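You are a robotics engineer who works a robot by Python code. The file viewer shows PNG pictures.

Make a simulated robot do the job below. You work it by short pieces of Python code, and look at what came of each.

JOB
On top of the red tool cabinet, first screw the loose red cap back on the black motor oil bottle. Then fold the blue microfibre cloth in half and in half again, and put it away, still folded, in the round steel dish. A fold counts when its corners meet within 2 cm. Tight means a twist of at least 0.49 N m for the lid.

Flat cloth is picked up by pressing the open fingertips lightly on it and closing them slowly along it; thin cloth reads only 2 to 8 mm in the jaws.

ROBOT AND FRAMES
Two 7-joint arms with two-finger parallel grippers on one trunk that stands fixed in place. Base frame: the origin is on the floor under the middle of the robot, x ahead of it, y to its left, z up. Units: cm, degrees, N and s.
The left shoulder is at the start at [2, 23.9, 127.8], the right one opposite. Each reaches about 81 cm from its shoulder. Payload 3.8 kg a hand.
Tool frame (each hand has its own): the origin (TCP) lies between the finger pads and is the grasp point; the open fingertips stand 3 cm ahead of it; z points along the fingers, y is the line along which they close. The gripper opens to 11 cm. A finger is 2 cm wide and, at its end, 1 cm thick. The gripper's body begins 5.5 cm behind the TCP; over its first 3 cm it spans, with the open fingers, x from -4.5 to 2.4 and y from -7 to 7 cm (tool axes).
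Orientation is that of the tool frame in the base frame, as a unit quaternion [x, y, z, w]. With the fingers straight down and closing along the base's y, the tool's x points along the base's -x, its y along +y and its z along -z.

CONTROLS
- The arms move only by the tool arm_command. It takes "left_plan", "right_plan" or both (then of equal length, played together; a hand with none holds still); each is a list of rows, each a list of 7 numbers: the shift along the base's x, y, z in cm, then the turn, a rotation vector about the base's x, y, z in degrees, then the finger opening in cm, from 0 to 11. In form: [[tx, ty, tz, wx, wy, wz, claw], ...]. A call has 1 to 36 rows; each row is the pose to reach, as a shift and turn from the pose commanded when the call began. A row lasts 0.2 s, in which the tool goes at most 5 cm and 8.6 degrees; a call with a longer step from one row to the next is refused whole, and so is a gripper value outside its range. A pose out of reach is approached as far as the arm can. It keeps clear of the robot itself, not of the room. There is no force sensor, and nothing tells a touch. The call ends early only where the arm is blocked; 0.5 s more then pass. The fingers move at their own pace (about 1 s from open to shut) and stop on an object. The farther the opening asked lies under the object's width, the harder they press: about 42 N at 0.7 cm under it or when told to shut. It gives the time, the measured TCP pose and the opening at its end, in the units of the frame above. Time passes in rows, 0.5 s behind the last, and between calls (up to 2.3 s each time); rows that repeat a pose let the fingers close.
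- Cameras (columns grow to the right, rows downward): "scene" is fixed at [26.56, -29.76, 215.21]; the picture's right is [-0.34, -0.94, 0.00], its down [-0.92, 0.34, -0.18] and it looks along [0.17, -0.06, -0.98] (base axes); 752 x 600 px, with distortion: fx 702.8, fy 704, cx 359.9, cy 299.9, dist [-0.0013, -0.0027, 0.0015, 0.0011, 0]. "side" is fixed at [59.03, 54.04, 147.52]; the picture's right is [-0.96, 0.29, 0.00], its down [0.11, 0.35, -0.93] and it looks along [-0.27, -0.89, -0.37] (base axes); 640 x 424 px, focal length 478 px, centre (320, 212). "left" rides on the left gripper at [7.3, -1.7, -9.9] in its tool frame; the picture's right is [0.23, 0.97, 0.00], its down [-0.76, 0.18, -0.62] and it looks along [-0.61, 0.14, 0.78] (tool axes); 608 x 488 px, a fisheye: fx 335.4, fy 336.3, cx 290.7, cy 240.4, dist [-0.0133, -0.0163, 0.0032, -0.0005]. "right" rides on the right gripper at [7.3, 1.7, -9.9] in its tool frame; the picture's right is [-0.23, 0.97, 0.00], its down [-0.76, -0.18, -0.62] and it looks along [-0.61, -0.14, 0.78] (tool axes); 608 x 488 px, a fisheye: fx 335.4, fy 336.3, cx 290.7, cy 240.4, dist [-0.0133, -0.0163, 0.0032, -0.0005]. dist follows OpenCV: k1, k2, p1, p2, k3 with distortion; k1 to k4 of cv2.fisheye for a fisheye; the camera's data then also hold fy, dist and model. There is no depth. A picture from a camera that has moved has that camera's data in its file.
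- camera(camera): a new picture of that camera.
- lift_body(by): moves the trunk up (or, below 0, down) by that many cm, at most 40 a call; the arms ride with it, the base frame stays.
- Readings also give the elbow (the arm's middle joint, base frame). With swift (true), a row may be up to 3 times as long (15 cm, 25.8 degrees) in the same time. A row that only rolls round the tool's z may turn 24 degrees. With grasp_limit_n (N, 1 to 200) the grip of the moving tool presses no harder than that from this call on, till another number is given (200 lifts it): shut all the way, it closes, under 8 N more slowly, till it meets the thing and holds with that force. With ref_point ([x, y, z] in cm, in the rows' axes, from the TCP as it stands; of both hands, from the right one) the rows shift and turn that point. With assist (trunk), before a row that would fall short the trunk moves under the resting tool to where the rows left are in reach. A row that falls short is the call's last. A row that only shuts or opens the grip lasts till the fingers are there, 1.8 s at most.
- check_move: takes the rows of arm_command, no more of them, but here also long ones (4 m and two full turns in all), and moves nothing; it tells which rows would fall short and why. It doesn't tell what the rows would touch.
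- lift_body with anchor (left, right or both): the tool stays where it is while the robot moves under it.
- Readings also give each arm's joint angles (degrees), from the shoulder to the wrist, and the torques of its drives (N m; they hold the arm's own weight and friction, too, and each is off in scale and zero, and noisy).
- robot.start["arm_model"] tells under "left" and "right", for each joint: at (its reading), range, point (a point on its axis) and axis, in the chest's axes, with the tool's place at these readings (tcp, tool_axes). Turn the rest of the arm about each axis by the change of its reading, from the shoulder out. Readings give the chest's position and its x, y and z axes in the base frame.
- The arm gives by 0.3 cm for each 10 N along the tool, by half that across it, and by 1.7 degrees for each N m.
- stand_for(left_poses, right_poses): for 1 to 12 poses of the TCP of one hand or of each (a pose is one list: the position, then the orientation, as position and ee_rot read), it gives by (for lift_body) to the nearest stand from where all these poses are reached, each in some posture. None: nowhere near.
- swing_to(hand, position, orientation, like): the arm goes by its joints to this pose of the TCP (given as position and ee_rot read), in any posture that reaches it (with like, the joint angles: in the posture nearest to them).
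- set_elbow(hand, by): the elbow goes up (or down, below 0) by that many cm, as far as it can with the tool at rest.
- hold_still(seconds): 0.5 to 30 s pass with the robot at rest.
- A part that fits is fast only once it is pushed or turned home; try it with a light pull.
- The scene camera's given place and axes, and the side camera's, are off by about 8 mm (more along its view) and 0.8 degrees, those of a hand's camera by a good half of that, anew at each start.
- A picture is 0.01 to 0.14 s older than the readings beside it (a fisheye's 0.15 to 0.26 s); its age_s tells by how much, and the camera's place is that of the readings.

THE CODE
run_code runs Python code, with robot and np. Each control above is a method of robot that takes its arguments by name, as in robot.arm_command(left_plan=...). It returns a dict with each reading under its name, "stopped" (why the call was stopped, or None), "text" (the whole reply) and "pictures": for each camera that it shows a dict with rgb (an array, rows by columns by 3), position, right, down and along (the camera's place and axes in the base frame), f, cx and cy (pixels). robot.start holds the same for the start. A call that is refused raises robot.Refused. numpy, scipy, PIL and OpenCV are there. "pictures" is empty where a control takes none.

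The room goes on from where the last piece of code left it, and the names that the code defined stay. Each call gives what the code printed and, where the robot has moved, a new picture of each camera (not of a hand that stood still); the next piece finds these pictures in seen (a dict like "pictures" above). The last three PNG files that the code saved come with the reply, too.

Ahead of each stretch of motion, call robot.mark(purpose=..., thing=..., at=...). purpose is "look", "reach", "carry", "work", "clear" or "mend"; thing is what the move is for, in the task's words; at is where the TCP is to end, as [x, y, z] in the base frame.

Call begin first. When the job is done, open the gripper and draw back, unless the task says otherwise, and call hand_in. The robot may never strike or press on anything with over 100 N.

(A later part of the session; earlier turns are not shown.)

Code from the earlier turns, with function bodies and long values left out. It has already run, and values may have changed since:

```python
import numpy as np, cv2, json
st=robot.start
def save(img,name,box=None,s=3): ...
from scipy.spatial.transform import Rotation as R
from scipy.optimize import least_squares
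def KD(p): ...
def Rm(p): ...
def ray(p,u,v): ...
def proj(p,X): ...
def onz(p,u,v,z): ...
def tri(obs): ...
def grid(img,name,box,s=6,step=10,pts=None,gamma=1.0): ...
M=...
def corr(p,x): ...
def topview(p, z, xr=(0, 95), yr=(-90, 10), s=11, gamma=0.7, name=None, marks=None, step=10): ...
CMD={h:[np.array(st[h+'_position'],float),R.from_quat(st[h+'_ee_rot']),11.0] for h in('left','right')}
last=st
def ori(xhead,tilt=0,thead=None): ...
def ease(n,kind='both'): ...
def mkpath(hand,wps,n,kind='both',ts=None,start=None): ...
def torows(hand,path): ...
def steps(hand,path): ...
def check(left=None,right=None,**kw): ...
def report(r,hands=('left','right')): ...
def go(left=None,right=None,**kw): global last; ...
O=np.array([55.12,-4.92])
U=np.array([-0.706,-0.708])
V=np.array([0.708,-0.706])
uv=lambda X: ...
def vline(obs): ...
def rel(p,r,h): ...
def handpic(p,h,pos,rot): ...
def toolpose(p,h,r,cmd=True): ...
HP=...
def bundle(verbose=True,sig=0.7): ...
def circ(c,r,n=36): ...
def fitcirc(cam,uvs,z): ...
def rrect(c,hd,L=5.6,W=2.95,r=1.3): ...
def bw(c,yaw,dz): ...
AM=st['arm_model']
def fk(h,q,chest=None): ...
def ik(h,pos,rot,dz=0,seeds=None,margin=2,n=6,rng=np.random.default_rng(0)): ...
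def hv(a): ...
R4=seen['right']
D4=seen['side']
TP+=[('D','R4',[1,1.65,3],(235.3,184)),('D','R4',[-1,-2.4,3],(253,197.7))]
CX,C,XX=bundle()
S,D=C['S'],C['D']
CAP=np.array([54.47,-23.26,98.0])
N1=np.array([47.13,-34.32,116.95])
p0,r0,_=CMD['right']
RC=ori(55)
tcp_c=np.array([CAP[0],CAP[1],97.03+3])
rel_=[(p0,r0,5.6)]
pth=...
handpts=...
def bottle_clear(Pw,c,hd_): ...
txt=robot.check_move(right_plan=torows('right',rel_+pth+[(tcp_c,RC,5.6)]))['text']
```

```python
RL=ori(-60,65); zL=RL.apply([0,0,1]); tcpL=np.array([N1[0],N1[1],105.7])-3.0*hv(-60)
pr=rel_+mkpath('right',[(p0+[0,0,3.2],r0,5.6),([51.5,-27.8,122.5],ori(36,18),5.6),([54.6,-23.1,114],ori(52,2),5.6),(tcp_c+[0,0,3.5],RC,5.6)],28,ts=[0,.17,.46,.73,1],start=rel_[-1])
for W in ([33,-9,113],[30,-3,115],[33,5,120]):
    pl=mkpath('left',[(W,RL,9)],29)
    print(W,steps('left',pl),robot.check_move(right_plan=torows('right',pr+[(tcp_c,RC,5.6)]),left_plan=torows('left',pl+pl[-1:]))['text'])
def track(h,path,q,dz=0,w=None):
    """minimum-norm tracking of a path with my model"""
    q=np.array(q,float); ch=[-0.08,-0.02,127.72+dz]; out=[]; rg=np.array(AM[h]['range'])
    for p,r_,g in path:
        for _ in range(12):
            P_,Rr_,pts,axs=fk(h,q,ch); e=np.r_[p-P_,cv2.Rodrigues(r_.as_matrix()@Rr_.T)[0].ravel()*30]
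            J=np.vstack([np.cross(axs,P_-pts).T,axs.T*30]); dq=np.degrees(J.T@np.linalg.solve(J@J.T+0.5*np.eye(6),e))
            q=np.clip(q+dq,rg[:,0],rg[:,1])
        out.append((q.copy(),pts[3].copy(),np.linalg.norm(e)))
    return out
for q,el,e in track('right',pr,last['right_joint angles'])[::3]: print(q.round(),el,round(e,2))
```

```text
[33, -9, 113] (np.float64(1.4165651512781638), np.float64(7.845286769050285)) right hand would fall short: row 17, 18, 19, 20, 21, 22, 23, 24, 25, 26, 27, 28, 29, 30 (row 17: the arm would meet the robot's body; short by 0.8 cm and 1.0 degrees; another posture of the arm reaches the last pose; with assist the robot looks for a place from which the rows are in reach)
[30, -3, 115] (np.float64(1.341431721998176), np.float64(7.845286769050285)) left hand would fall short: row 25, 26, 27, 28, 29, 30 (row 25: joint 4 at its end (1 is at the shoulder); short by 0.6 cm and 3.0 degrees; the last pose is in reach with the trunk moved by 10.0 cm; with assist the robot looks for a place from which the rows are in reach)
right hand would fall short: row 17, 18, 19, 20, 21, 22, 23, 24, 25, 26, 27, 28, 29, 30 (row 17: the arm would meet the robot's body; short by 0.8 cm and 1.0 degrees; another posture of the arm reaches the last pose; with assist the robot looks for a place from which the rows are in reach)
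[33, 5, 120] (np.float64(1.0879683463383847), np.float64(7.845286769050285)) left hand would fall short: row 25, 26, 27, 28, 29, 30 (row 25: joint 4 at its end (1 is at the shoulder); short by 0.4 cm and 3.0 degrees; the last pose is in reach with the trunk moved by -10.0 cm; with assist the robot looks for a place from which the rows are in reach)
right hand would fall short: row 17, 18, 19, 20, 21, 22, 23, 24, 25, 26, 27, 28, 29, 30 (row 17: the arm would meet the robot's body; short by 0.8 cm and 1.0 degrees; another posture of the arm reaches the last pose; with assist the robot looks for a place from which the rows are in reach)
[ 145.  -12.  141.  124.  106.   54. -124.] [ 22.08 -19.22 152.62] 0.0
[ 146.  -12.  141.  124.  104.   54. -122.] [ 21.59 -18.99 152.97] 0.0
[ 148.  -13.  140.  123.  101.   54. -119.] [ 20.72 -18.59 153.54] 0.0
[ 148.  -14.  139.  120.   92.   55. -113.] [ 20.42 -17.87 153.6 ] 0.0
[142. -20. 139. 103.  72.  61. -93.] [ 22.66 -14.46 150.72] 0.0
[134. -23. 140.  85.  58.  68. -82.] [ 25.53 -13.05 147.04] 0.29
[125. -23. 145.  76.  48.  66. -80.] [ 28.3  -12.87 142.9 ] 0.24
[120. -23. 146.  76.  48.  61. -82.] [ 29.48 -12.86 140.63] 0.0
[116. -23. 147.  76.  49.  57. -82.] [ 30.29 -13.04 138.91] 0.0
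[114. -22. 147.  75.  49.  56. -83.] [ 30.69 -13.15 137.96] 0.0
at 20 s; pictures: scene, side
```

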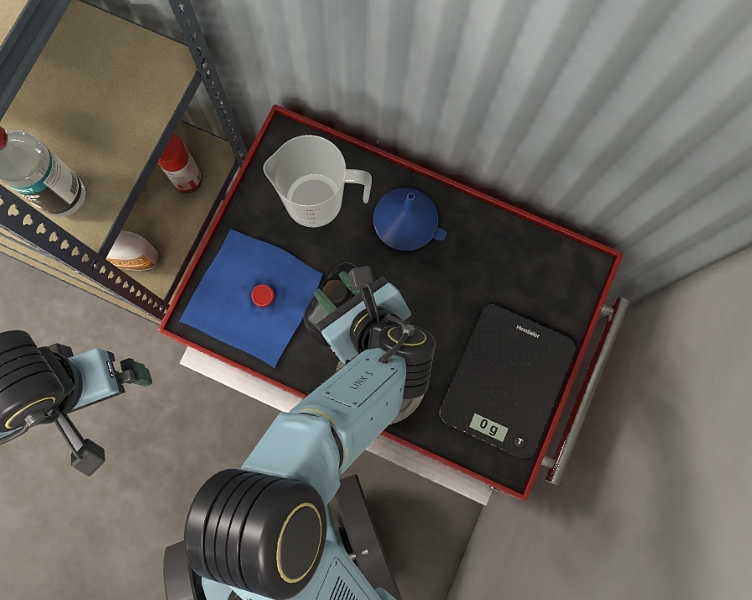

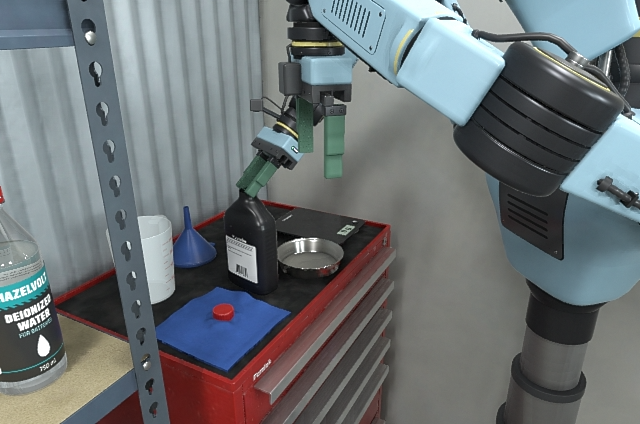

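```python
def swivel(h,q,dz=0):
    _,_,pts,_=fk(h,q,[-0.08,-0.02,127.72+dz]); s,e,w=pts[1],pts[3],pts[5]; a=(w-s)/np.linalg.norm(w-s)
    up=np.array([0,0,1.])-a*a[2]; up/=np.linalg.norm(up); out=np.cross(a,up)*(1 if h=='right' else -1)
    return np.degrees(np.arctan2((e-s)@out,(e-s)@up))
def iksw(h,pos,rot,sw,q0,dz=0):
    rg=np.array(AM[h]['range']); Rt=rot.as_matrix(); ch=[-0.08,-0.02,127.72+dz]
    def f(q):
        p,Rr_,_,_=fk(h,q,ch); return np.r_[p-pos,np.degrees(cv2.Rodrigues(Rr_@Rt.T)[0].ravel())*0.5,(swivel(h,q,dz)-sw)*0.02]
    s=least_squares(f,np.clip(q0,rg[:,0]+1,rg[:,1]-1),bounds=(rg[:,0],rg[:,1])); return s.x,np.linalg.norm(s.fun[:6])
qn=last['right_joint angles']; print(swivel('right',qn),swivel('right',st['right_joint angles']))
up_=[(p0+[0,0,6.5],r0,5.6)]
qa=track('right',up_,qn)[-1][0]
H=np.array([54.5,-23.3,124.5])
for sw in(20,35):
    qb,e=iksw('right',H,RC,sw,[120,0,70,60,20,100,-50]); print(sw,qb.round(),round(e,2),fk('right',qb)[2][3])
    for t in np.linspace(0,1,6):
        P_,Rr_,pts,_=fk('right',qa+(qb-qa)*t); print('   ',P_,Rr_[:,2],round(float(bottle_clear(P_+handpts@Rr_.T,N1,120)),1))
    for q,el,e in track('right',mkpath('right',[(tcp_c,RC,5.6)],6,start=(H,RC,5.6)),qb)[-1:]: print('  at cap',q.round(),el,round(e,2),swivel('right',q))
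    for q,el,e in track('right',mkpath('right',[(H,ori(100),5.6),([47.1,-34.3,119],ori(150),5.6)],16,start=(tcp_c,RC,5.6)),q)[-1:]: print('  at neck',q.round(),el,round(e,2),swivel('right',q))
```

```text
-29.60639215114514 -60.75298586650872
20 [133. -20. 147.  67.  37.  79. -76.] 0.03 [ 26.15 -14.61 147.09]
    [ 45.65 -34.63 125.26] [ 0.68  0.19 -0.71] 5.5
    [ 48.59 -31.59 125.39] [ 0.56  0.28 -0.78] 5.8
    [ 50.63 -28.81 125.1 ] [ 0.4   0.31 -0.86] 7.1
    [ 52.09 -26.51 124.68] [ 0.24  0.27 -0.93] 8.7
    [ 53.3  -24.73 124.41] [ 0.1   0.16 -0.98] 9.7
    [ 54.51 -23.32 124.5 ] [-0.  0. -1.] 10.6
  at cap [109. -22. 147.  73.  51.  53. -83.] [ 31.55 -13.46 135.55] 0.0 -38.71052521328896
  at neck [ 144.   -6.  147.   93.   22.   57. -172.] [ 22.94 -22.38 152.3 ] 10.4 -23.62028059408082
35 [133. -20. 147.  67.  37.  79. -76.] 0.04 [ 26.15 -14.62 147.09]
    [ 45.65 -34.63 125.26] [ 0.68  0.19 -0.71] 5.5
    [ 48.59 -31.59 125.39] [ 0.56  0.28 -0.78] 5.8
    [ 50.63 -28.81 125.1 ] [ 0.4   0.31 -0.86] 7.1
    [ 52.09 -26.52 124.68] [ 0.24  0.27 -0.93] 8.7
    [ 53.3  -24.74 124.41] [ 0.1   0.16 -0.98] 9.7
    [ 54.52 -23.32 124.5 ] [-0.  0. -1.] 10.6
  at cap [109. -22. 147.  73.  51.  53. -83.] [ 31.55 -13.46 135.55] 0.0 -38.710525213325205
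  at neck [ 144.   -6.  147.   93.   22.   57. -172.] [ 22.94 -22.38 152.3 ] 10.4 -23.62028059408082
at 20 s; pictures: none, as the robot has not moved
```

```python
def segd(a,b,c,d,n=8):
    t=np.linspace(0,1,n)[:,None]; A=a+(b-a)*t; e=d-c; s=np.clip((A-c)@e/(e@e),0,1)[:,None]; return np.linalg.norm(A-(c+s*e),axis=1).min()
def caps(h,q,dz=0):
    P_,Rr_,pts,_=fk(h,q,[-0.08,-0.02,127.72+dz]); sg=1 if h=='right' else -1
    return [(pts[1],pts[3],7.0),(pts[3],pts[5],6.0),(pts[5],P_-Rr_[:,2]*7,6.0),(P_-Rr_[:,2]*7,P_+Rr_[:,2]*2,4.0),(P_+Rr_@[3,0,-14],P_+Rr_@[7.5,1.7*sg,-10],2.5)],P_,Rr_
qL=st['left_joint angles']; Lc=caps('left',qL)[0]
def clear(q):
    cs,P_,Rr_=caps('right',q); o={}
    pts=np.vstack([np.c_[np.linspace(a,b,6),np.full(6,r_)] for a,b,r_ in cs]); u=(pts[:,:2]-O)@U; v=(pts[:,:2]-O)@V
    o['back']=(47.5-v-pts[:,3]).min(); o['side']=(79-u-pts[:,3]).min()
    o['shelf']=(np.hypot(np.maximum(u+9,0),np.maximum(3-v,0))-pts[:,3]).min()
    o['cab']=(np.hypot(np.maximum(pts[:,2]-100,0),np.maximum(-4-v,0))-pts[:,3]).min()
    o['bottle']=min(segd(a,b,np.array([47.1,-34.3,96]),np.array([47.1,-34.3,112.5]))-r_-5.5 for a,b,r_ in cs)
    o['left']=min(segd(a,b,c,d)-r_-r2 for a,b,r_ in cs for c,d,r2 in Lc[1:])
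    return o,P_,Rr_
def line(qa,qb,n=11):
    res=[clear(qa+(qb-qa)*t) for t in np.linspace(0,1,n)]; Ps=np.array([r_[1] for r_ in res])
    e=Ps[-1]-Ps[0]; s=np.clip((Ps-Ps[0])@e/(e@e+1e-6),0,1)[:,None]; dev=np.linalg.norm(Ps-Ps[0]-s*e,axis=1).max()
    return {k:min(r_[0][k] for r_ in res) for k in res[0][0]},dev,min(Ps[0,2],Ps[-1,2])-Ps[:,2].min(),Ps,np.array([r_[2][:,2] for r_ in res])
up_=[(p0+[0,0,9],r0,5.6)]
qa=track('right',up_,qn)[-1][0]; print(qa.round(),clear(qa))
H=np.array([52,-27,127.])
for sw in (60,80):
    qb,e=iksw('right',H,ori(55,15),sw,[100,20,-110,60,-70,85,-30]); print(sw,qb.round(),round(e,2),fk('right',qb)[2][3]); print(line(qa,qb)[:3])
```

```text
[ 156.  -15.  138.  119.   88.   55. -105.] ({'back': np.float64(28.533682567144957), 'side': np.float64(21.00296000000001), 'shelf': np.float64(31.487426212314205), 'cab': np.float64(22.34421440867959), 'bottle': np.float64(4.344581244366452), 'left': np.float64(15.657896104726305)}, array([ 45.65, -34.63, 127.76]), array([[ 0.68,  0.27,  0.68],
       [ 0.19, -0.96,  0.19],
       [ 0.71,  0.  , -0.71]]))
60 [ 137.   39. -134.   81.  -47.   73.  -29.] 0.0 [ 21.58 -42.54 145.45]
({'back': np.float64(23.175147201989326), 'side': np.float64(-10.666245137176304), 'shelf': np.float64(16.71754128095254), 'cab': np.float64(21.068143068836108), 'bottle': np.float64(4.344581244366452), 'left': np.float64(-5.8806970978172455)}, np.float64(75.41304407539083), np.float64(0.0))
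80 [ 122.   46. -109.   81.  -64.   84.  -21.] 0.0 [ 23.26 -44.94 139.97]
({'back': np.float64(23.825848926201726), 'side': np.float64(-8.753383636242091), 'shelf': np.float64(18.005357790362655), 'cab': np.float64(21.068147381018974), 'bottle': np.float64(4.344581244366452), 'left': np.float64(-2.5102437122938603)}, np.float64(70.36932081572355), np.float64(0.0))
at 20 s; pictures: none, as the robot has not moved
```

```python
from scipy.optimize import minimize
import time
# vectorised FK
def fkv(h,Q):
    m=AM[h]; n=len(Q); Rc=np.tile(np.eye(3),(n,1,1)); t=np.zeros((n,3)); pts=[]; ch=np.array([-0.08,-0.02,127.72])
    for i in range(7):
        a=np.array(m['axis'][i]); a=a/np.linalg.norm(a); p=np.array(m['point'][i]); pts.append(Rc@p+t+ch)
        K=np.array([[0,-a[2],a[1]],[a[2],0,-a[0]],[-a[1],a[0],0]]); th=np.radians(Q[:,i]-m['at'][i])[:,None,None]
        Ri=np.eye(3)+np.sin(th)*K+(1-np.cos(th))*K@K
        t=np.einsum('nij,nj->ni',Rc,p-Ri@p)+t; Rc=Rc@Ri
    return Rc@np.array(m['tcp'])+t+ch,Rc@np.array(m['tool_axes']).T,np.stack(pts,1)
Lpts=np.vstack([np.c_[np.linspace(a,b,5),np.full(5,r_)] for a,b,r_ in Lc[1:]])
def clearv(Q):
    P_,Rr_,pts=fkv('right',Q); z=Rr_[:,:,2]
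    cs=[(pts[:,1],pts[:,3],7.0),(pts[:,3],pts[:,5],6.0),(pts[:,5],P_-z*7,6.0),(P_-z*7,P_+z*2,4.0),(P_+Rr_@[3,0,-14],P_+Rr_@[7.5,1.7,-10],2.5)]
    X=np.concatenate([a+(b-a)*t for a,b,r_ in cs for t in(.25,.5,.75,1)]); rr_=np.concatenate([np.full(len(Q),r_) for a,b,r_ in cs for t in range(4)])
    u=(X[:,:2]-O)@U; v=(X[:,:2]-O)@V
    o=dict(back=47.5-v-rr_,side=79-u-rr_,shelf=np.hypot(np.maximum(u+9,0),np.maximum(3-v,0))-rr_,cab=np.hypot(np.maximum(X[:,2]-100,0),np.maximum(-4-v,0))-rr_,
       bottle=np.hypot(np.hypot(X[:,0]-47.1,X[:,1]+34.3),np.maximum(X[:,2]-112.5,0))-rr_-5.5,left=(np.linalg.norm(X[:,None]-Lpts[None,:,:3],axis=2)-Lpts[:,3]).min(1)-rr_)
    return {k:float(x.min()) for k,x in o.items()},P_,Rr_,pts
def linev(qa,qb,n=13):
    Q=qa+(qb-qa)*np.linspace(0,1,n)[:,None]; o,Ps,Rr_,pts=clearv(Q)
    e=Ps[-1]-Ps[0]; s=np.clip((Ps-Ps[0])@e/(e@e+1e-6),0,1)[:,None]; dev=np.linalg.norm(Ps-Ps[0]-s*e,axis=1).max()
    return o,dev,min(Ps[0,2],Ps[-1,2])-Ps[:,2].min(),Ps,Rr_,pts
need=dict(back=13,side=10,shelf=12,cab=8,bottle=7,left=8)
rg=np.array(AM['right']['range'])
P_now=fkv('right',np.array([qn]))[0][0]
def cost(x,verbose=False,flip=False):
    Qs=x.reshape(-1,7); c=0
    for a,b in zip(Qs,Qs[1:]):
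        o,dev,sink,Ps,Rr_,pts=linev(a,b)
        c+=np.linalg.norm(np.diff(Ps,axis=0),axis=1).sum()+sum(2*max(0,need[k]-o[k])**2 for k in o)+2*max(0,dev-14)**2+5*max(0,sink-2)**2+0.04*np.linalg.norm(b-a)
        if verbose: print(a.round(),'->',b.round(),{k:round(v_,1) for k,v_ in o.items()},'dev %.1f sink %.1f'%(dev,sink),Ps[0],Rr_[0][:,2],Ps[-1],Rr_[-1][:,2],pts[-1,3])
    P_,Rr_,_=fkv('right',Qs[[0,-1]])
    c+=np.linalg.norm(P_[0]-P_now)+np.linalg.norm(P_[1]-[54.5,-23.3,120])+10*(1+Rr_[1][2,2])+0.02*(Qs[0,2]-138)**2+0.05*max(0,Qs[-1,2]+70)**2
    c+=0.002*(Qs[-1,6]-(-165 if flip else -30))**2+0.001*(Qs[0,6]+Qs[0,4]+15)**2+0.02*max(0,30-Qs[0,5])**2+0.02*max(0,(Qs[-1,5]+20) if flip else (20-Qs[-1,5]))**2
    return c
bnd=[(lo+6,hi-6) for lo,hi in rg]; bnd[1]=(-15,100); bnd[3]=(25,138)
res={}
for name,x0,flip in [('same',[[135,-5,138,60,60,45,-70],[85,10,20,50,0,-40,-50],[105,35,-90,55,-70,60,-30]],False),('flip',[[135,-5,138,60,60,45,-70],[85,10,20,50,0,-50,-120],[105,35,-90,55,90,-60,-165]],True)]:
    t0=time.time(); s=minimize(lambda x:cost(x,flip=flip),np.array(x0,float).ravel(),method='L-BFGS-B',bounds=bnd*3,options=dict(maxiter=60,eps=0.05)); print(name,s.fun,time.time()-t0); cost(s.x,True,flip); res[name]=s.x.reshape(-1,7)
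```

```text
same 164.08687282446962 5.200247049331665
[136. -10. 128.  25. -31.  40. -37.] -> [105.  -4.  38.  27. -65.  25. -50.] {'back': 12.4, 'side': 25.8, 'shelf': 11.7, 'cab': 26.9, 'bottle': 19.2, 'left': 8.3} dev 4.9 sink 0.0 [ 61.69 -37.52 171.07] [ 0.6  -0.76  0.26] [ 67.54 -27.86 170.18] [0.53 0.   0.85] [ 32.49 -23.24 138.35]
[105.  -4.  38.  27. -65.  25. -50.] -> [ 88.  38. -67.  45. -12.  84. -32.] {'back': 13.0, 'side': 22.7, 'shelf': 11.4, 'cab': 20.9, 'bottle': 9.0, 'left': 9.8} dev 6.4 sink 0.0 [ 67.54 -27.86 170.18] [0.53 0.   0.85] [ 58.19 -23.23 136.29] [-0.   1.   0.1] [ 29.03 -41.6  128.  ]
flip 137.4841579082675 5.689329385757446
[134.  -9. 138.  25. -37.  22. -50.] -> [ 117.   -7.   39.   34.  -46.  -72. -118.] {'back': 12.5, 'side': 25.9, 'shelf': 11.6, 'cab': 28.5, 'bottle': 25.8, 'left': 7.7} dev 2.4 sink 0.0 [ 68.19 -32.32 168.85] [ 0.82 -0.49  0.31] [ 66.53 -31.4  159.49] [ 0.91 -0.21 -0.35] [ 29.69 -21.82 144.24]
[ 117.   -7.   39.   34.  -46.  -72. -118.] -> [ 103.   28.  -69.   40.   97. -109. -162.] {'back': 15.1, 'side': 23.8, 'shelf': 12.0, 'cab': 23.6, 'bottle': 10.6, 'left': 8.7} dev 4.0 sink 0.0 [ 66.53 -31.4  159.49] [ 0.91 -0.21 -0.35] [ 58.35 -27.92 129.45] [ 0.02  0.34 -0.94] [ 30.7  -36.73 135.16]
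at 20 s; pictures: none, as the robot has not moved
```

```python
up_=[(p0+[0,0,10],r0,5.6)]
qa=track('right',up_,qn)[-1][0]
need=dict(back=11,side=10,shelf=11,cab=8,bottle=4,left=5)
def cost2(x,verbose=False,flip=False):
    Qs=np.vstack([qa,x.reshape(-1,7)]); c=0
    for a,b in zip(Qs,Qs[1:]):
        o,dev,sink,Ps,Rr_,pts=linev(a,b); L_=np.linalg.norm(np.diff(Ps,axis=0),axis=1).sum()
        c+=L_+sum(2*max(0,need[k]-o[k])**2 for k in o)+2*max(0,dev-15)**2+5*max(0,sink-1)**2+0.04*np.linalg.norm(b-a)
        if verbose: print(' ',a.round(),'->',b.round(),{k:round(v_,1) for k,v_ in o.items()},'len %.0f dev %.1f sink %.1f'%(L_,dev,sink),Ps[-1],Rr_[-1][:,2],pts[-1,3])
    P_,Rr_,_=fkv('right',Qs[[-1]])
    c+=np.linalg.norm(P_[0]-[54.5,-23.3,120])+25*(1+Rr_[0][2,2])+0.05*max(0,Qs[-1,2]+70)**2
    c+=0.002*(Qs[-1,6]-(-160 if flip else -30))**2+0.02*max(0,(Qs[-1,5]+20) if flip else (20-Qs[-1,5]))**2
    return c
rng=np.random.default_rng(1); out=[]
for flip in (False,True):
  for k in range(5):
    mid=np.array([90,0,rng.uniform(0,50),55,rng.uniform(-40,40),-70,rng.uniform(-150,-50)])+rng.normal(0,8,7)
    end=np.array([105,30,-85,55,90,-100,-160] if flip else [105,30,-85,55,-70,95,-30.])
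    s=minimize(lambda x:cost2(x,flip=flip),np.r_[mid,end],method='L-BFGS-B',bounds=bnd*2,options=dict(maxiter=60,eps=0.05)); out.append((s.fun,flip,s.x))
for f_,flip,x in sorted(out,key=lambda o:o[0]):
    print(round(f_),flip); cost2(x,True,flip)
```

```text
97 False
  [ 157.  -15.  138.  118.   86.   55. -103.] -> [ 102.    3.  105.   59.  158.  109. -102.] {'back': 10.7, 'side': 24.7, 'shelf': 21.0, 'cab': 23.3, 'bottle': 5.3, 'left': 10.7} len 23 dev 4.7 sink 0.0 [ 63.12 -38.34 130.44] [ 0.65  0.76 -0.02] [ 33.41 -28.67 133.54]
  [ 102.    3.  105.   59.  158.  109. -102.] -> [ 85.  12. -66.  26. 149. 109. -33.] {'back': 10.5, 'side': 25.5, 'shelf': 10.5, 'cab': 19.0, 'bottle': 5.2, 'left': 13.6} len 9 dev 3.8 sink 0.0 [ 61.23 -42.84 129.45] [-0.13 -0.99  0.09] [ 34.02 -27.79 126.04]
103 False
  [ 157.  -15.  138.  118.   86.   55. -103.] -> [  94.   -1.   81.   56.  151.  109. -105.] {'back': 11.5, 'side': 24.7, 'shelf': 19.6, 'cab': 20.7, 'bottle': 5.3, 'left': 9.4} len 32 dev 11.7 sink 0.0 [ 63.39 -36.12 125.71] [ 0.53  0.66 -0.53] [ 34.07 -26.31 130.67]
  [  94.   -1.   81.   56.  151.  109. -105.] -> [ 82.  13. -63.  32. 158. 109. -43.] {'back': 10.9, 'side': 25.8, 'shelf': 10.3, 'cab': 17.7, 'bottle': 4.2, 'left': 13.5} len 12 dev 5.0 sink 0.0 [ 62.16 -42.17 124.95] [-0.05 -0.99 -0.1 ] [ 33.79 -28.72 124.68]
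127 False
  [ 157.  -15.  138.  118.   86.   55. -103.] -> [101. -12.  96.  25. -49. 109. -72.] {'back': 18.1, 'side': 24.7, 'shelf': 10.8, 'cab': 21.6, 'bottle': 4.3, 'left': 6.1} len 43 dev 15.2 sink 1.2 [ 52.35 -35.32 148.52] [-0.56 -0.61  0.56] [ 33.56 -20.01 133.38]
  [101. -12.  96.  25. -49. 109. -72.] -> [ 86.  31. -66.  45. -61. 109. -33.] {'back': 16.0, 'side': 23.6, 'shelf': 10.8, 'cab': 14.6, 'bottle': 5.3, 'left': 7.0} len 61 dev 15.2 sink 0.0 [ 54.49 -23.31 120.  ] [-0.29  0.66 -0.69] [ 30.89 -38.36 127.16]
131 False
  [ 157.  -15.  138.  118.   86.   55. -103.] -> [ 89. -11.  70.  25. -13. 109. -98.] {'back': 17.1, 'side': 24.7, 'shelf': 10.9, 'cab': 21.1, 'bottle': 5.3, 'left': 6.5} len 38 dev 15.3 sink 0.3 [ 53.09 -37.96 139.24] [-0.56 -0.7   0.44] [ 34.13 -20.66 128.09]
  [ 89. -11.  70.  25. -13. 109. -98.] -> [ 79.  38. -64.  43. -25. 100. -32.] {'back': 11.9, 'side': 22.6, 'shelf': 10.9, 'cab': 16.6, 'bottle': 3.6, 'left': 9.0} len 51 dev 15.2 sink 0.0 [ 54.63 -25.04 123.68] [-0.2   0.97 -0.1 ] [ 28.66 -41.69 123.64]
157 False
  [ 157.  -15.  138.  118.   86.   55. -103.] -> [ 104.  -15.   55.  108.  153.  107. -119.] {'back': 16.6, 'side': 22.4, 'shelf': 28.7, 'cab': 23.3, 'bottle': 5.3, 'left': 5.1} len 37 dev 12.0 sink 0.0 [ 47.23 -42.7  150.71] [ 0.99  0.   -0.13] [ 32.32 -17.9  137.1 ]
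  [ 104.  -15.   55.  108.  153.  107. -119.] -> [ 85.  29. -69.  25.  -2. 109. -32.] {'back': 10.8, 'side': 23.9, 'shelf': 16.8, 'cab': 19.1, 'bottle': 3.6, 'left': 5.4} len 62 dev 15.4 sink 0.0 [ 55.98 -24.97 131.51] [-0.25  0.94  0.24] [ 31.42 -37.14 126.05]
163 True
  [ 157.  -15.  138.  118.   86.   55. -103.] -> [ 147.   -9.  141.   32. -158.  -58. -145.] {'back': 9.8, 'side': 24.7, 'shelf': 13.3, 'cab': 23.0, 'bottle': 5.3, 'left': 11.9} len 66 dev 16.2 sink 0.1 [ 60.74 -30.92 163.06] [ 0.83 -0.34 -0.43] [ 21.18 -20.5  153.52]
  [ 147.   -9.  141.   32. -158.  -58. -145.] -> [  99.   11.  -66.   25.   70. -109. -162.] {'back': 13.0, 'side': 24.9, 'shelf': 11.2, 'cab': 17.6, 'bottle': 10.6, 'left': 11.1} len 57 dev 10.5 sink 0.0 [ 61.86 -24.06 123.58] [-0.   -0.01 -1.  ] [ 33.49 -27.38 133.99]
163 True
  [ 157.  -15.  138.  118.   86.   55. -103.] -> [ 148.  -11.  141.   36. -158.  -58.  -96.] {'back': 10.1, 'side': 24.7, 'shelf': 13.6, 'cab': 22.9, 'bottle': 5.3, 'left': 11.5} len 66 dev 16.1 sink 0.2 [ 60.36 -30.91 161.74] [ 0.81 -0.35 -0.47] [ 20.7  -19.71 153.76]
  [ 148.  -11.  141.   36. -158.  -58.  -96.] -> [  99.   14.  -66.   25.   78. -109. -154.] {'back': 13.0, 'side': 24.9, 'shelf': 11.3, 'cab': 17.3, 'bottle': 10.0, 'left': 11.5} len 61 dev 11.1 sink 0.0 [ 61.29 -24.43 123.28] [-0.04  0.12 -0.99] [ 33.34 -28.91 133.71]
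179 True
  [ 157.  -15.  138.  118.   86.   55. -103.] -> [  66.    8.   96.  104.   39. -109.  -72.] {'back': 10.2, 'side': 10.0, 'shelf': 31.5, 'cab': 7.5, 'bottle': 2.8, 'left': 9.3} len 65 dev 15.5 sink 1.3 [ 40.5  -60.23 119.18] [ 0.97 -0.03  0.23] [ 30.59 -31.08 114.5 ]
  [  66.    8.   96.  104.   39. -109.  -72.] -> [ 107.   21.  -65.   27.   76. -109. -157.] {'back': 12.3, 'side': 10.8, 'shelf': 12.0, 'cab': 7.5, 'bottle': 4.0, 'left': 15.6} len 73 dev 15.3 sink 0.0 [ 60.83 -31.71 132.48] [ 0.15  0.12 -0.98] [ 31.17 -33.19 138.04]
186 True
  [ 157.  -15.  138.  118.   86.   55. -103.] -> [ 138.  -15.  139.   40.   44.  -28. -113.] {'back': 9.8, 'side': 24.7, 'shelf': 10.9, 'cab': 23.3, 'bottle': 5.3, 'left': 5.6} len 61 dev 14.1 sink 0.0 [ 64.49 -25.51 175.2 ] [ 0.67 -0.2   0.72] [ 24.65 -17.45 149.85]
  [ 138.  -15.  139.   40.   44.  -28. -113.] -> [  90.   22.  -60.   45.   29. -109. -159.] {'back': 13.6, 'side': 24.8, 'shelf': 10.6, 'cab': 17.9, 'bottle': 9.3, 'left': 5.6} len 81 dev 14.3 sink 0.0 [ 63.27 -37.71 123.51] [ 0.15 -0.57 -0.81] [ 32.82 -33.44 129.37]
1897 True
  [ 157.  -15.  138.  118.   86.   55. -103.] -> [  33.  -15.   17.   46.  -46.  -96. -127.] {'back': 2.1, 'side': 23.1, 'shelf': 9.2, 'cab': -6.0, 'bottle': -0.8, 'left': 5.2} len 154 dev 33.0 sink 0.0 [ 43.25 -23.39  76.78] [-0.33 -0.4  -0.86] [ 21.17 -16.37 102.8 ]
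  [  33.  -15.   17.   46.  -46.  -96. -127.] -> [  81.   28.  -76.   61.   79. -107. -160.] {'back': 24.6, 'side': 24.0, 'shelf': 9.4, 'cab': -6.0, 'bottle': 0.7, 'left': 13.9} len 41 dev 9.3 sink 0.0 [ 54.85 -25.26 107.05] [-0.19 -0.1  -0.98] [ 31.52 -36.4  123.76]
at 20 s; pictures: none, as the robot has not moved
```

```python
need=dict(back=10,side=10,shelf=11,cab=8,bottle=4.5,left=5)
def cost3(x,verbose=False,flip=False):
    Qs=np.vstack([qa,x.reshape(-1,7)]); c=0
    for a,b in zip(Qs,Qs[1:]):
        o,dev,sink,Ps,Rr_,pts=linev(a,b,9); L_=np.linalg.norm(np.diff(Ps,axis=0),axis=1).sum(); Lw=np.linalg.norm(np.diff(pts[:,5],axis=0),axis=1).sum()
        c+=L_+0.4*Lw+sum(2*max(0,need[k]-o[k])**2 for k in o)+2*max(0,dev-14)**2+5*max(0,sink-1)**2+0.04*np.linalg.norm(b-a)
        if verbose: print(' ',a.round(),'->',b.round(),{k:round(v_,1) for k,v_ in o.items()},'len %.0f dev %.1f sink %.1f'%(L_,dev,sink),Ps[-1],Rr_[-1][:,2],pts[-1,3])
    P_,Rr_,_=fkv('right',Qs[[-1]])
    c+=np.linalg.norm(P_[0]-[54.5,-23.3,120])+60*np.linalg.norm(Rr_[0][:,2]-[0,0,-1])+0.05*max(0,Qs[-1,2]+80)**2
    c+=0.002*(Qs[-1,6]-(-160 if flip else -30))**2+0.02*max(0,(Qs[-1,5]+20) if flip else (20-Qs[-1,5]))**2
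    return c
out=[]
for flip in (False,True):
  for k in range(4):
    x0=np.array([[115,-8,110,65,-60,-50,-120],[85,0,10,55,0,-75,-140],[105,35,-90,55,85,-100,-160]] if flip else [[115,-8,110,65,-60 if k%2 else 20,-50 if k%2 else 30,-90],[85,0,10,45,-60,20 if k>1 else -40,-60],[105,35,-100,55,-70,95,-30]],float)+rng.normal(0,6,(3,7))
    s=minimize(lambda x:cost3(x,flip=flip),x0.ravel(),method='L-BFGS-B',bounds=bnd*3,options=dict(maxiter=90,eps=0.05)); out.append((s.fun,flip,s.x))
out.sort(key=lambda o:o[0])
for f_,flip,x in out:
    print(round(f_),flip); cost3(x,True,flip)
```

```text
139 False
  [ 157.  -15.  138.  118.   86.   55. -103.] -> [ 92.  -7.  71.  32.  11. 109. -86.] {'back': 16.3, 'side': 24.7, 'shelf': 16.7, 'cab': 22.6, 'bottle': 5.3, 'left': 7.6} len 27 dev 8.1 sink 0.0 [ 49.41 -45.35 135.34] [-0.68 -0.74  0.01] [ 34.2  -22.53 129.84]
  [ 92.  -7.  71.  32.  11. 109. -86.] -> [ 64.  30.  -6.  55. -54. 109. -51.] {'back': 11.0, 'side': 22.9, 'shelf': 16.7, 'cab': 11.1, 'bottle': 4.3, 'left': 10.5} len 41 dev 13.9 sink 0.0 [ 51.3  -28.51 131.76] [-0.17  0.98  0.06] [ 28.58 -39.54 118.09]
  [ 64.  30.  -6.  55. -54. 109. -51.] -> [ 96.  34. -79.  72. -90. 105. -32.] {'back': 12.0, 'side': 22.9, 'shelf': 12.8, 'cab': 11.1, 'bottle': 4.4, 'left': 11.7} len 20 dev 6.3 sink 0.0 [ 54.47 -23.82 120.16] [-0. -0. -1.] [ 30.17 -39.33 131.24]
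140 False
  [ 157.  -15.  138.  118.   86.   55. -103.] -> [ 99. -12.  95.  26. -18. 109. -92.] {'back': 18.0, 'side': 24.7, 'shelf': 10.9, 'cab': 22.0, 'bottle': 4.8, 'left': 6.0} len 27 dev 10.1 sink 0.9 [ 52.57 -39.65 138.63] [-0.55 -0.82  0.15] [ 33.73 -19.9  132.25]
  [ 99. -12.  95.  26. -18. 109. -92.] -> [ 75.  15.   9.  46. -98. 109. -55.] {'back': 12.9, 'side': 24.9, 'shelf': 10.9, 'cab': 15.7, 'bottle': 4.3, 'left': 7.8} len 43 dev 14.1 sink 0.0 [ 59.5  -22.89 132.09] [ 0.08  0.98 -0.21] [ 32.69 -32.66 122.72]
  [ 75.  15.   9.  46. -98. 109. -55.] -> [ 96.  30. -77.  62. -93. 106. -32.] {'back': 13.7, 'side': 23.7, 'shelf': 11.0, 'cab': 14.8, 'bottle': 4.3, 'left': 14.2} len 17 dev 4.2 sink 0.0 [ 56.81 -24.77 120.81] [-0.  0. -1.] [ 31.06 -37.5  131.51]
150 False
  [ 157.  -15.  138.  118.   86.   55. -103.] -> [119. -10. 139.  25. -47. 109. -87.] {'back': 20.1, 'side': 24.7, 'shelf': 11.3, 'cab': 21.9, 'bottle': 3.9, 'left': 6.1} len 26 dev 4.9 sink 1.0 [ 51.98 -38.51 147.06] [-0.41 -0.9  -0.11] [ 30.97 -20.03 141.47]
  [119. -10. 139.  25. -47. 109. -87.] -> [  93.   -0.   77.   25. -116.  109.  -62.] {'back': 14.5, 'side': 26.2, 'shelf': 11.3, 'cab': 22.5, 'bottle': 8.1, 'left': 6.1} len 30 dev 8.7 sink 0.0 [ 59.28 -22.68 146.89] [-0.16  0.7   0.7 ] [ 34.11 -26.57 129.99]
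  [  93.   -0.   77.   25. -116.  109.  -62.] -> [ 97.  26. -74.  53. -96. 108. -42.] {'back': 13.5, 'side': 24.2, 'shelf': 10.9, 'cab': 16.1, 'bottle': 6.8, 'left': 12.9} len 29 dev 4.3 sink 0.0 [ 58.45 -25.48 122.12] [-0. -0. -1.] [ 31.82 -35.56 132.03]
151 True
  [ 157.  -15.  138.  118.   86.   55. -103.] -> [ 146.  -15.  141.   78.  -66.  -18. -124.] {'back': 9.8, 'side': 24.7, 'shelf': 19.3, 'cab': 21.7, 'bottle': 4.2, 'left': 11.1} len 45 dev 13.3 sink 1.4 [ 65.59 -36.93 148.74] [ 0.96 -0.25 -0.15] [ 21.49 -17.35 152.67]
  [ 146.  -15.  141.   78.  -66.  -18. -124.] -> [ 112.   -1.   69.   25.  -72. -109. -142.] {'back': 10.0, 'side': 25.6, 'shelf': 17.1, 'cab': 27.3, 'bottle': 16.6, 'left': 9.9} len 24 dev 4.8 sink 0.0 [ 60.56 -33.41 136.47] [ 0.22  0.05 -0.97] [ 31.41 -25.89 140.93]
  [ 112.   -1.   69.   25.  -72. -109. -142.] -> [ 103.   18.  -75.   25.   78. -109. -158.] {'back': 15.0, 'side': 25.2, 'shelf': 16.1, 'cab': 19.5, 'bottle': 8.7, 'left': 12.4} len 23 dev 5.2 sink 0.0 [ 61.05 -30.35 125.54] [-0. -0. -1.] [ 32.56 -30.93 135.46]
152 True
  [ 157.  -15.  138.  118.   86.   55. -103.] -> [ 148.  -15.  130.   75. -130.  -35. -123.] {'back': 9.7, 'side': 24.7, 'shelf': 29.2, 'cab': 21.6, 'bottle': 5.2, 'left': 12.4} len 49 dev 14.7 sink 1.4 [ 58.37 -43.52 147.36] [ 0.75 -0.41 -0.51] [ 20.42 -17.73 153.57]
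  [ 148.  -15.  130.   75. -130.  -35. -123.] -> [ 103.   -9.   50.   25. -101. -109. -140.] {'back': 10.3, 'side': 25.4, 'shelf': 13.8, 'cab': 26.7, 'bottle': 14.9, 'left': 7.6} len 20 dev 3.6 sink 0.0 [ 57.63 -37.25 135.64] [-0.11 -0.66 -0.74] [ 32.86 -21.37 136.93]
  [ 103.   -9.   50.   25. -101. -109. -140.] -> [ 104.   18.  -78.   25.   81. -109. -156.] {'back': 15.7, 'side': 25.2, 'shelf': 13.8, 'cab': 20.3, 'bottle': 9.1, 'left': 7.7} len 21 dev 6.7 sink 0.0 [ 60.87 -30.12 126.27] [-0. -0. -1.] [ 32.43 -30.85 136.02]
154 True
  [ 157.  -15.  138.  118.   86.   55. -103.] -> [ 132.  -15.  141.   88.  -69.  -29. -135.] {'back': 9.7, 'side': 24.7, 'shelf': 20.0, 'cab': 18.8, 'bottle': 2.6, 'left': 6.1} len 43 dev 14.4 sink 1.1 [ 64.46 -36.8  125.66] [ 0.83 -0.13 -0.55] [ 26.86 -17.35 147.3 ]
  [ 132.  -15.  141.   88.  -69.  -29. -135.] -> [ 102.   -2.   78.   25.  -84. -109. -144.] {'back': 9.9, 'side': 26.3, 'shelf': 17.2, 'cab': 18.0, 'bottle': 6.5, 'left': 6.1} len 21 dev 7.6 sink 0.0 [ 60.1  -33.56 124.  ] [-0.05  0.02 -1.  ] [ 33.42 -25.49 135.04]
  [ 102.   -2.   78.   25.  -84. -109. -144.] -> [ 101.   17.  -76.   25.   79. -107. -162.] {'back': 12.8, 'side': 25.3, 'shelf': 14.8, 'cab': 17.6, 'bottle': 6.5, 'left': 12.0} len 25 dev 11.0 sink 0.0 [ 61.67 -29.36 123.56] [-0. -0. -1.] [ 32.9  -30.43 134.49]
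177 True
  [ 157.  -15.  138.  118.   86.   55. -103.] -> [ 145.  -15.  109.   96.  -72.  -50. -125.] {'back': 10.0, 'side': 24.7, 'shelf': 31.5, 'cab': 21.7, 'bottle': 5.3, 'left': 12.3} len 51 dev 14.7 sink 1.4 [ 49.9  -52.18 148.28] [ 0.89 -0.34 -0.29] [ 20.96 -18.26 153.29]
  [ 145.  -15.  109.   96.  -72.  -50. -125.] -> [  86.   -1.   22.   65.  -22. -109. -146.] {'back': 9.5, 'side': 25.4, 'shelf': 20.2, 'cab': 21.0, 'bottle': 9.9, 'left': 8.6} len 38 dev 7.5 sink 0.0 [ 62.88 -35.24 135.36] [ 0.6  -0.06 -0.8 ] [ 34.29 -24.53 128.  ]
  [  86.   -1.   22.   65.  -22. -109. -146.] -> [  96.   27.  -73.   52.   82. -109. -160.] {'back': 15.7, 'side': 24.2, 'shelf': 11.5, 'cab': 16.3, 'bottle': 6.3, 'left': 11.5} len 30 dev 10.6 sink 0.0 [ 58.65 -26.76 122.27] [-0. -0. -1.] [ 31.72 -35.83 131.96]
219 False
  [ 157.  -15.  138.  118.   86.   55. -103.] -> [150. -15. 114.  73. -90. -11. -88.] {'back': 10.4, 'side': 24.7, 'shelf': 31.5, 'cab': 22.9, 'bottle': 5.3, 'left': 14.2} len 56 dev 14.8 sink 0.1 [ 50.97 -52.51 167.27] [ 0.72 -0.68  0.14] [ 18.91 -18.17 154.68]
  [150. -15. 114.  73. -90. -11. -88.] -> [ 107.   -0.   31.   25. -158.  -32.  -62.] {'back': 9.5, 'side': 25.0, 'shelf': 19.8, 'cab': 27.0, 'bottle': 19.5, 'left': 10.6} len 29 dev 7.5 sink 0.0 [ 63.73 -41.37 169.26] [ 0.37 -0.59  0.72] [ 32.11 -25.28 139.35]
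  [ 107.   -0.   31.   25. -158.  -32.  -62.] -> [100.  40. -78.  50. -96. 109. -31.] {'back': 9.9, 'side': 22.3, 'shelf': 10.8, 'cab': 17.3, 'bottle': 4.7, 'left': 11.8} len 62 dev 14.1 sink 0.0 [ 56.25 -40.76 123.26] [-0. -0. -1.] [ 27.92 -42.49 132.9 ]
at 20 s; pictures: none, as the robot has not moved
```

```python
bnd[3]=(38,138)
need=dict(back=10,side=10,shelf=11,cab=8,bottle=4.5,left=5)
best=[]
for rise,tilt in [((0,0,12),45),((3,-4,13),45),((0,-6,12),45),((6,-4,12),30)]:
    ra=R.from_rotvec(np.radians(tilt-45)*r0.apply([0,1,0])*np.sign((R.from_rotvec(0.1*r0.apply([0,1,0]))*r0).apply([0,0,1])[2]+0.707))*r0
    upp=mkpath('right',[(p0+[0,0,3],r0,5.6),(p0+rise,ra,5.6)],8)
    qa=track('right',upp,qn)[-1][0]
    for x0 in ([[115,-8,100,45,-100,-90,-140],[103,25,-80,45,80,-105,-160]],[[120,-10,110,90,-70,-50,-140],[103,25,-80,45,80,-105,-160]],[[130,-12,135,88,-69,-29,-135],[102,-2,70,40,-70,-105,-144],[101,22,-80,40,79,-107,-162]]):
        x0=np.array(x0,float); s=minimize(lambda x:cost3(x,flip=True),x0.ravel(),method='L-BFGS-B',bounds=bnd*len(x0),options=dict(maxiter=80,eps=0.05))
        best.append((s.fun+np.linalg.norm(rise),rise,tilt,qa.copy(),s.x))
best.sort(key=lambda o:o[0])
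for f_,rise,tilt,qa,x in best[:9]:
    print(round(f_),rise,tilt); cost3(x,True,True)
```

```text
160 (3, -4, 13) 45
  [152. -11. 132. 106.  81.  60. -96.] -> [ 139.  -15.  140.   97.  -66.  -34. -134.] {'back': 9.8, 'side': 24.6, 'shelf': 23.6, 'cab': 21.6, 'bottle': 6.8, 'left': 8.2} len 40 dev 13.9 sink 1.0 [ 60.72 -38.27 128.37] [ 0.84 -0.12 -0.52] [ 24.48 -17.39 150.01]
  [ 139.  -15.  140.   97.  -66.  -34. -134.] -> [  88.  -15.   46.   38. -103. -109. -144.] {'back': 9.7, 'side': 26.1, 'shelf': 10.9, 'cab': 21.0, 'bottle': 6.3, 'left': 5.3} len 19 dev 7.1 sink 0.0 [ 56.83 -35.67 126.31] [-0.24 -0.7  -0.67] [ 33.69 -17.74 128.78]
  [  88.  -15.   46.   38. -103. -109. -144.] -> [  98.   21.  -74.   38.   80. -108. -160.] {'back': 16.6, 'side': 24.9, 'shelf': 10.9, 'cab': 16.5, 'bottle': 6.3, 'left': 6.3} len 27 dev 11.1 sink 0.0 [ 60.79 -27.42 122.47] [-0. -0. -1.] [ 32.61 -32.76 132.98]
163 (6, -4, 12) 30
  [143. -12. 130.  89.  66.  66. -77.] -> [ 150.  -15.  141.   93.  -65.  -26. -134.] {'back': 9.5, 'side': 25.3, 'shelf': 24.6, 'cab': 24.1, 'bottle': 8.4, 'left': 11.7} len 36 dev 13.8 sink 0.8 [ 60.52 -39.34 141.83] [ 0.93 -0.22 -0.3 ] [ 19.75 -17.35 153.94]
  [ 150.  -15.  141.   93.  -65.  -26. -134.] -> [ 107.   -8.   60.   38.  -76. -109. -144.] {'back': 9.9, 'side': 25.3, 'shelf': 21.3, 'cab': 27.0, 'bottle': 14.8, 'left': 8.0} len 24 dev 7.3 sink 0.0 [ 59.65 -34.87 135.05] [ 0.19 -0.13 -0.97] [ 32.46 -22.06 138.3 ]
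  [ 107.   -8.   60.   38.  -76. -109. -144.] -> [  99.   22.  -74.   38.   80. -109. -161.] {'back': 16.4, 'side': 24.7, 'shelf': 14.4, 'cab': 17.8, 'bottle': 7.8, 'left': 8.8} len 33 dev 9.5 sink 0.0 [ 60.41 -28.2  123.79] [-0. -0. -1.] [ 32.38 -33.15 133.61]
169 (0, 0, 12) 45
  [157. -17. 135. 116.  84.  59. -99.] -> [ 134.  -15.  141.   88.  -68.  -29. -135.] {'back': 9.6, 'side': 24.9, 'shelf': 19.8, 'cab': 20.7, 'bottle': 4.4, 'left': 6.5} len 43 dev 14.5 sink 1.1 [ 64.66 -36.83 127.61] [ 0.85 -0.13 -0.51] [ 26.33 -17.35 147.96]
  [ 134.  -15.  141.   88.  -68.  -29. -135.] -> [ 100.   -9.   68.   38.  -72. -109. -144.] {'back': 9.6, 'side': 26.5, 'shelf': 17.8, 'cab': 20.0, 'bottle': 8.6, 'left': 6.1} len 20 dev 6.9 sink 0.0 [ 61.   -31.57 125.96] [ 0.09  0.06 -0.99] [ 33.54 -21.78 134.35]
  [ 100.   -9.   68.   38.  -72. -109. -144.] -> [  98.   21.  -74.   38.   79. -108. -162.] {'back': 14.7, 'side': 24.8, 'shelf': 13.4, 'cab': 16.6, 'bottle': 7.7, 'left': 8.8} len 33 dev 13.4 sink 0.0 [ 60.74 -27.72 122.58] [-0. -0. -1.] [ 32.57 -32.9  132.99]
173 (0, -6, 12) 45
  [ 154.   -9.  130.  110.   80.   61. -102.] -> [ 137.  -15.  141.   95.  -69.  -31. -135.] {'back': 9.7, 'side': 24.3, 'shelf': 23.2, 'cab': 20.4, 'bottle': 6.8, 'left': 7.7} len 43 dev 12.9 sink 1.0 [ 61.33 -38.15 127.18] [ 0.82 -0.14 -0.55] [ 25.01 -17.35 149.45]
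  [ 137.  -15.  141.   95.  -69.  -31. -135.] -> [ 101.   -7.   70.   38.  -71. -109. -144.] {'back': 9.6, 'side': 26.2, 'shelf': 19.5, 'cab': 20.3, 'bottle': 8.1, 'left': 6.8} len 23 dev 8.9 sink 0.0 [ 60.9  -32.9  126.25] [ 0.1   0.09 -0.99] [ 33.53 -22.82 134.66]
  [ 101.   -7.   70.   38.  -71. -109. -144.] -> [  99.   21.  -74.   38.   80. -108. -162.] {'back': 13.9, 'side': 24.8, 'shelf': 13.6, 'cab': 17.3, 'bottle': 8.0, 'left': 9.7} len 34 dev 14.0 sink 0.0 [ 60.6  -27.33 123.26] [-0. -0. -1.] [ 32.54 -32.72 133.43]
215 (0, 0, 12) 45
  [157. -17. 135. 116.  84.  59. -99.] -> [ 132.   -7.   78.   38. -138.  -75. -139.] {'back': 8.5, 'side': 24.9, 'shelf': 31.5, 'cab': 25.3, 'bottle': 7.3, 'left': 12.1} len 76 dev 14.8 sink 0.0 [ 47.49 -52.27 161.86] [ 0.21 -0.87 -0.44] [ 25.64 -23.08 149.74]
  [ 132.   -7.   78.   38. -138.  -75. -139.] -> [ 100.   24.  -75.   38.   81. -109. -160.] {'back': 12.1, 'side': 24.4, 'shelf': 16.8, 'cab': 18.2, 'bottle': 7.1, 'left': 12.1} len 57 dev 13.7 sink 0.0 [ 60.08 -30.65 124.16] [-0. -0. -1.] [ 31.89 -34.45 133.92]
215 (0, 0, 12) 45
  [157. -17. 135. 116.  84.  59. -99.] -> [ 133.   -5.   75.   38. -130.  -74. -140.] {'back': 8.8, 'side': 24.4, 'shelf': 31.5, 'cab': 25.3, 'bottle': 7.3, 'left': 13.4} len 77 dev 14.8 sink 0.0 [ 47.38 -53.37 162.58] [ 0.29 -0.84 -0.46] [ 25.17 -24.11 150.25]
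  [ 133.   -5.   75.   38. -130.  -74. -140.] -> [ 101.   27.  -77.   38.   82. -109. -160.] {'back': 11.8, 'side': 24.1, 'shelf': 18.8, 'cab': 18.5, 'bottle': 6.6, 'left': 13.4} len 57 dev 13.5 sink 0.0 [ 59.64 -33.21 124.49] [ 0. -0. -1.] [ 31.33 -35.79 134.2 ]
221 (6, -4, 12) 30
  [143. -12. 130.  89.  66.  66. -77.] -> [ 133.   -8.   73.   44. -129.  -44. -139.] {'back': 8.1, 'side': 25.3, 'shelf': 30.4, 'cab': 25.0, 'bottle': 8.4, 'left': 11.7} len 66 dev 15.2 sink 0.0 [ 47.92 -53.85 172.76] [ 0.43 -0.9   0.03] [ 24.82 -22.37 150.55]
  [ 133.   -8.   73.   44. -129.  -44. -139.] -> [ 100.   29.  -76.   39.   81. -109. -160.] {'back': 11.8, 'side': 23.8, 'shelf': 19.2, 'cab': 18.0, 'bottle': 6.0, 'left': 12.1} len 66 dev 14.2 sink 0.0 [ 59.33 -35.28 123.99] [ 0. -0. -1.] [ 30.93 -36.94 133.76]
222 (6, -4, 12) 30
  [143. -12. 130.  89.  66.  66. -77.] -> [ 132.   -7.   69.   45. -125.  -44. -139.] {'back': 8.1, 'side': 25.0, 'shelf': 30.4, 'cab': 25.0, 'bottle': 8.4, 'left': 11.7} len 67 dev 15.3 sink 0.0 [ 47.55 -54.66 172.69] [ 0.42 -0.91  0.04] [ 25.31 -22.69 150.07]
  [ 132.   -7.   69.   45. -125.  -44. -139.] -> [  99.   32.  -75.   43.   80. -109. -161.] {'back': 11.2, 'side': 23.5, 'shelf': 20.0, 'cab': 17.2, 'bottle': 5.1, 'left': 12.1} len 67 dev 14.3 sink 0.0 [ 58.76 -35.95 123.21] [ 0. -0. -1.] [ 30.41 -38.36 132.98]
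228 (3, -4, 13) 45
  [152. -11. 132. 106.  81.  60. -96.] -> [ 141.   -0.   75.   39. -127.  -57. -140.] {'back': 8.4, 'side': 20.3, 'shelf': 32.2, 'cab': 26.3, 'bottle': 9.0, 'left': 15.7} len 72 dev 15.1 sink 0.0 [ 42.43 -59.11 171.12] [ 0.42 -0.88 -0.21] [ 21.78 -26.58 153.15]
  [ 141.   -0.   75.   39. -127.  -57. -140.] -> [ 101.   32.  -78.   38.   81. -109. -160.] {'back': 10.1, 'side': 23.3, 'shelf': 23.6, 'cab': 18.3, 'bottle': 6.2, 'left': 17.9} len 65 dev 14.2 sink 0.0 [ 58.43 -39.05 124.34] [ 0.  0. -1.] [ 30.   -38.72 134.07]
at 20 s; pictures: none, as the robot has not moved
```

```python
for h_ in (5,8,10,12,15):
  for xh in (55,90):
    dzv=np.array([0,0,h_]); RCx=ori(xh)
    pr=mkpath('right',[(np.array([52.5,-26.5,121.5+h_*0.3])-dzv,ori(16+(xh-16)*.6,15),5.6),(np.array([54.6,-23.1,112])-dzv,ori(xh-3,1),5.6),(tcp_c-dzv,RCx,5.6)],30,ts=[0,.42,.7,1])
    q,el,e=track('right',pr,qn)[-1]
    print(h_,xh,q.round(),el+dzv,robot.check_move(right_plan=torows('right',pr))['text'][:230])
```

```text
5 55 [103. -20. 147.  70.  52.  49. -83.] [ 32.48 -14.15 137.12] right hand would fall short: row 16, 17, 18, 19 (row 16: the arm would meet the robot's body; short by 0.3 cm and 0.0 degrees; another posture of the arm reaches the last pose; with assist the robot looks for a place from which th
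5 90 [ 103.  -21.  146.   70.   53.   49. -118.] [ 32.45 -14.03 137.03] every row is in reach
8 55 [ 98. -20. 146.  66.  53.  48. -83.] [ 32.84 -14.51 137.73] every row is in reach
8 90 [  98.  -20.  145.   66.   54.   48. -118.] [ 32.81 -14.38 137.63] every row is in reach
10 55 [ 95. -19. 145.  64.  54.  47. -83.] [ 32.98 -14.77 138.01] every row is in reach
10 90 [  95.  -20.  144.   64.   55.   47. -118.] [ 32.94 -14.64 137.91] every row is in reach
12 55 [ 92. -19. 144.  61.  55.  47. -82.] [ 33.03 -15.08 138.2 ] every row is in reach
12 90 [  91.  -19.  143.   61.   56.   47. -117.] [ 32.99 -14.95 138.1 ] every row is in reach
15 55 [ 86. -18. 141.  55.  57.  47. -81.] [ 32.93 -15.69 138.33] every row is in reach
15 90 [  86.  -18.  141.   55.   57.   47. -116.] [ 32.91 -15.64 138.29] every row is in reach
at 20 s; pictures: scene, side
```

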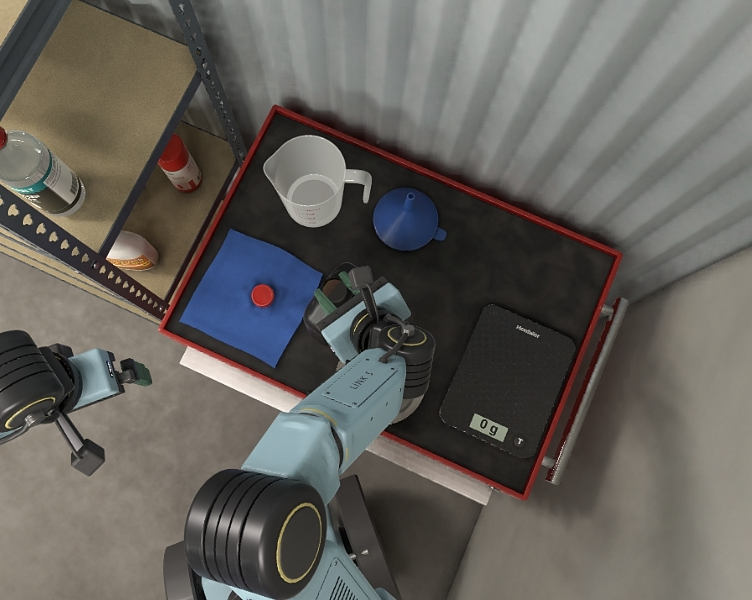

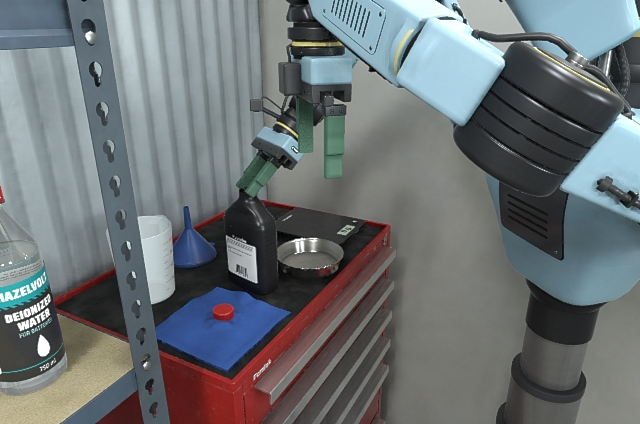

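```python
for h_ in (0,3,6):
    dzv=np.array([0,0,h_]); RCx=ori(60)
    pr=mkpath('right',[(p0+[0,0,3.2+h_]-dzv,r0,5.6),(np.array([54,-29,122.5+h_*0.3])-dzv,ori(40,15),5.6),(np.array([56.3,-25,112])-dzv,ori(57,1),5.6),(tcp_c+[0,0,3]-dzv,RCx,5.6),(tcp_c-dzv,RCx,5.6)],32,ts=[0,.12,.42,.68,.9,1])
    print(h_,robot.check_move(right_plan=torows('right',pr))['text'][:200])
    for tilt in (65,55):
        RL_=ori(-60,tilt); z_=RL_.apply([0,0,1])
        pl=mkpath('left',[(tcpL-9*z_-dzv,RL_,9),(tcpL-dzv,RL_,9)],34)
        print('   left',tilt,robot.check_move(left_plan=torows('left',pl))['text'][:200])
```

```text
0 every row is in reach
   left 65 every row is in reach
   left 55 every row is in reach
3 every row is in reach
   left 65 every row is in reach
   left 55 every row is in reach
6 every row is in reach
   left 65 every row is in reach
   left 55 every row is in reach
at 20 s; pictures: scene, side
```

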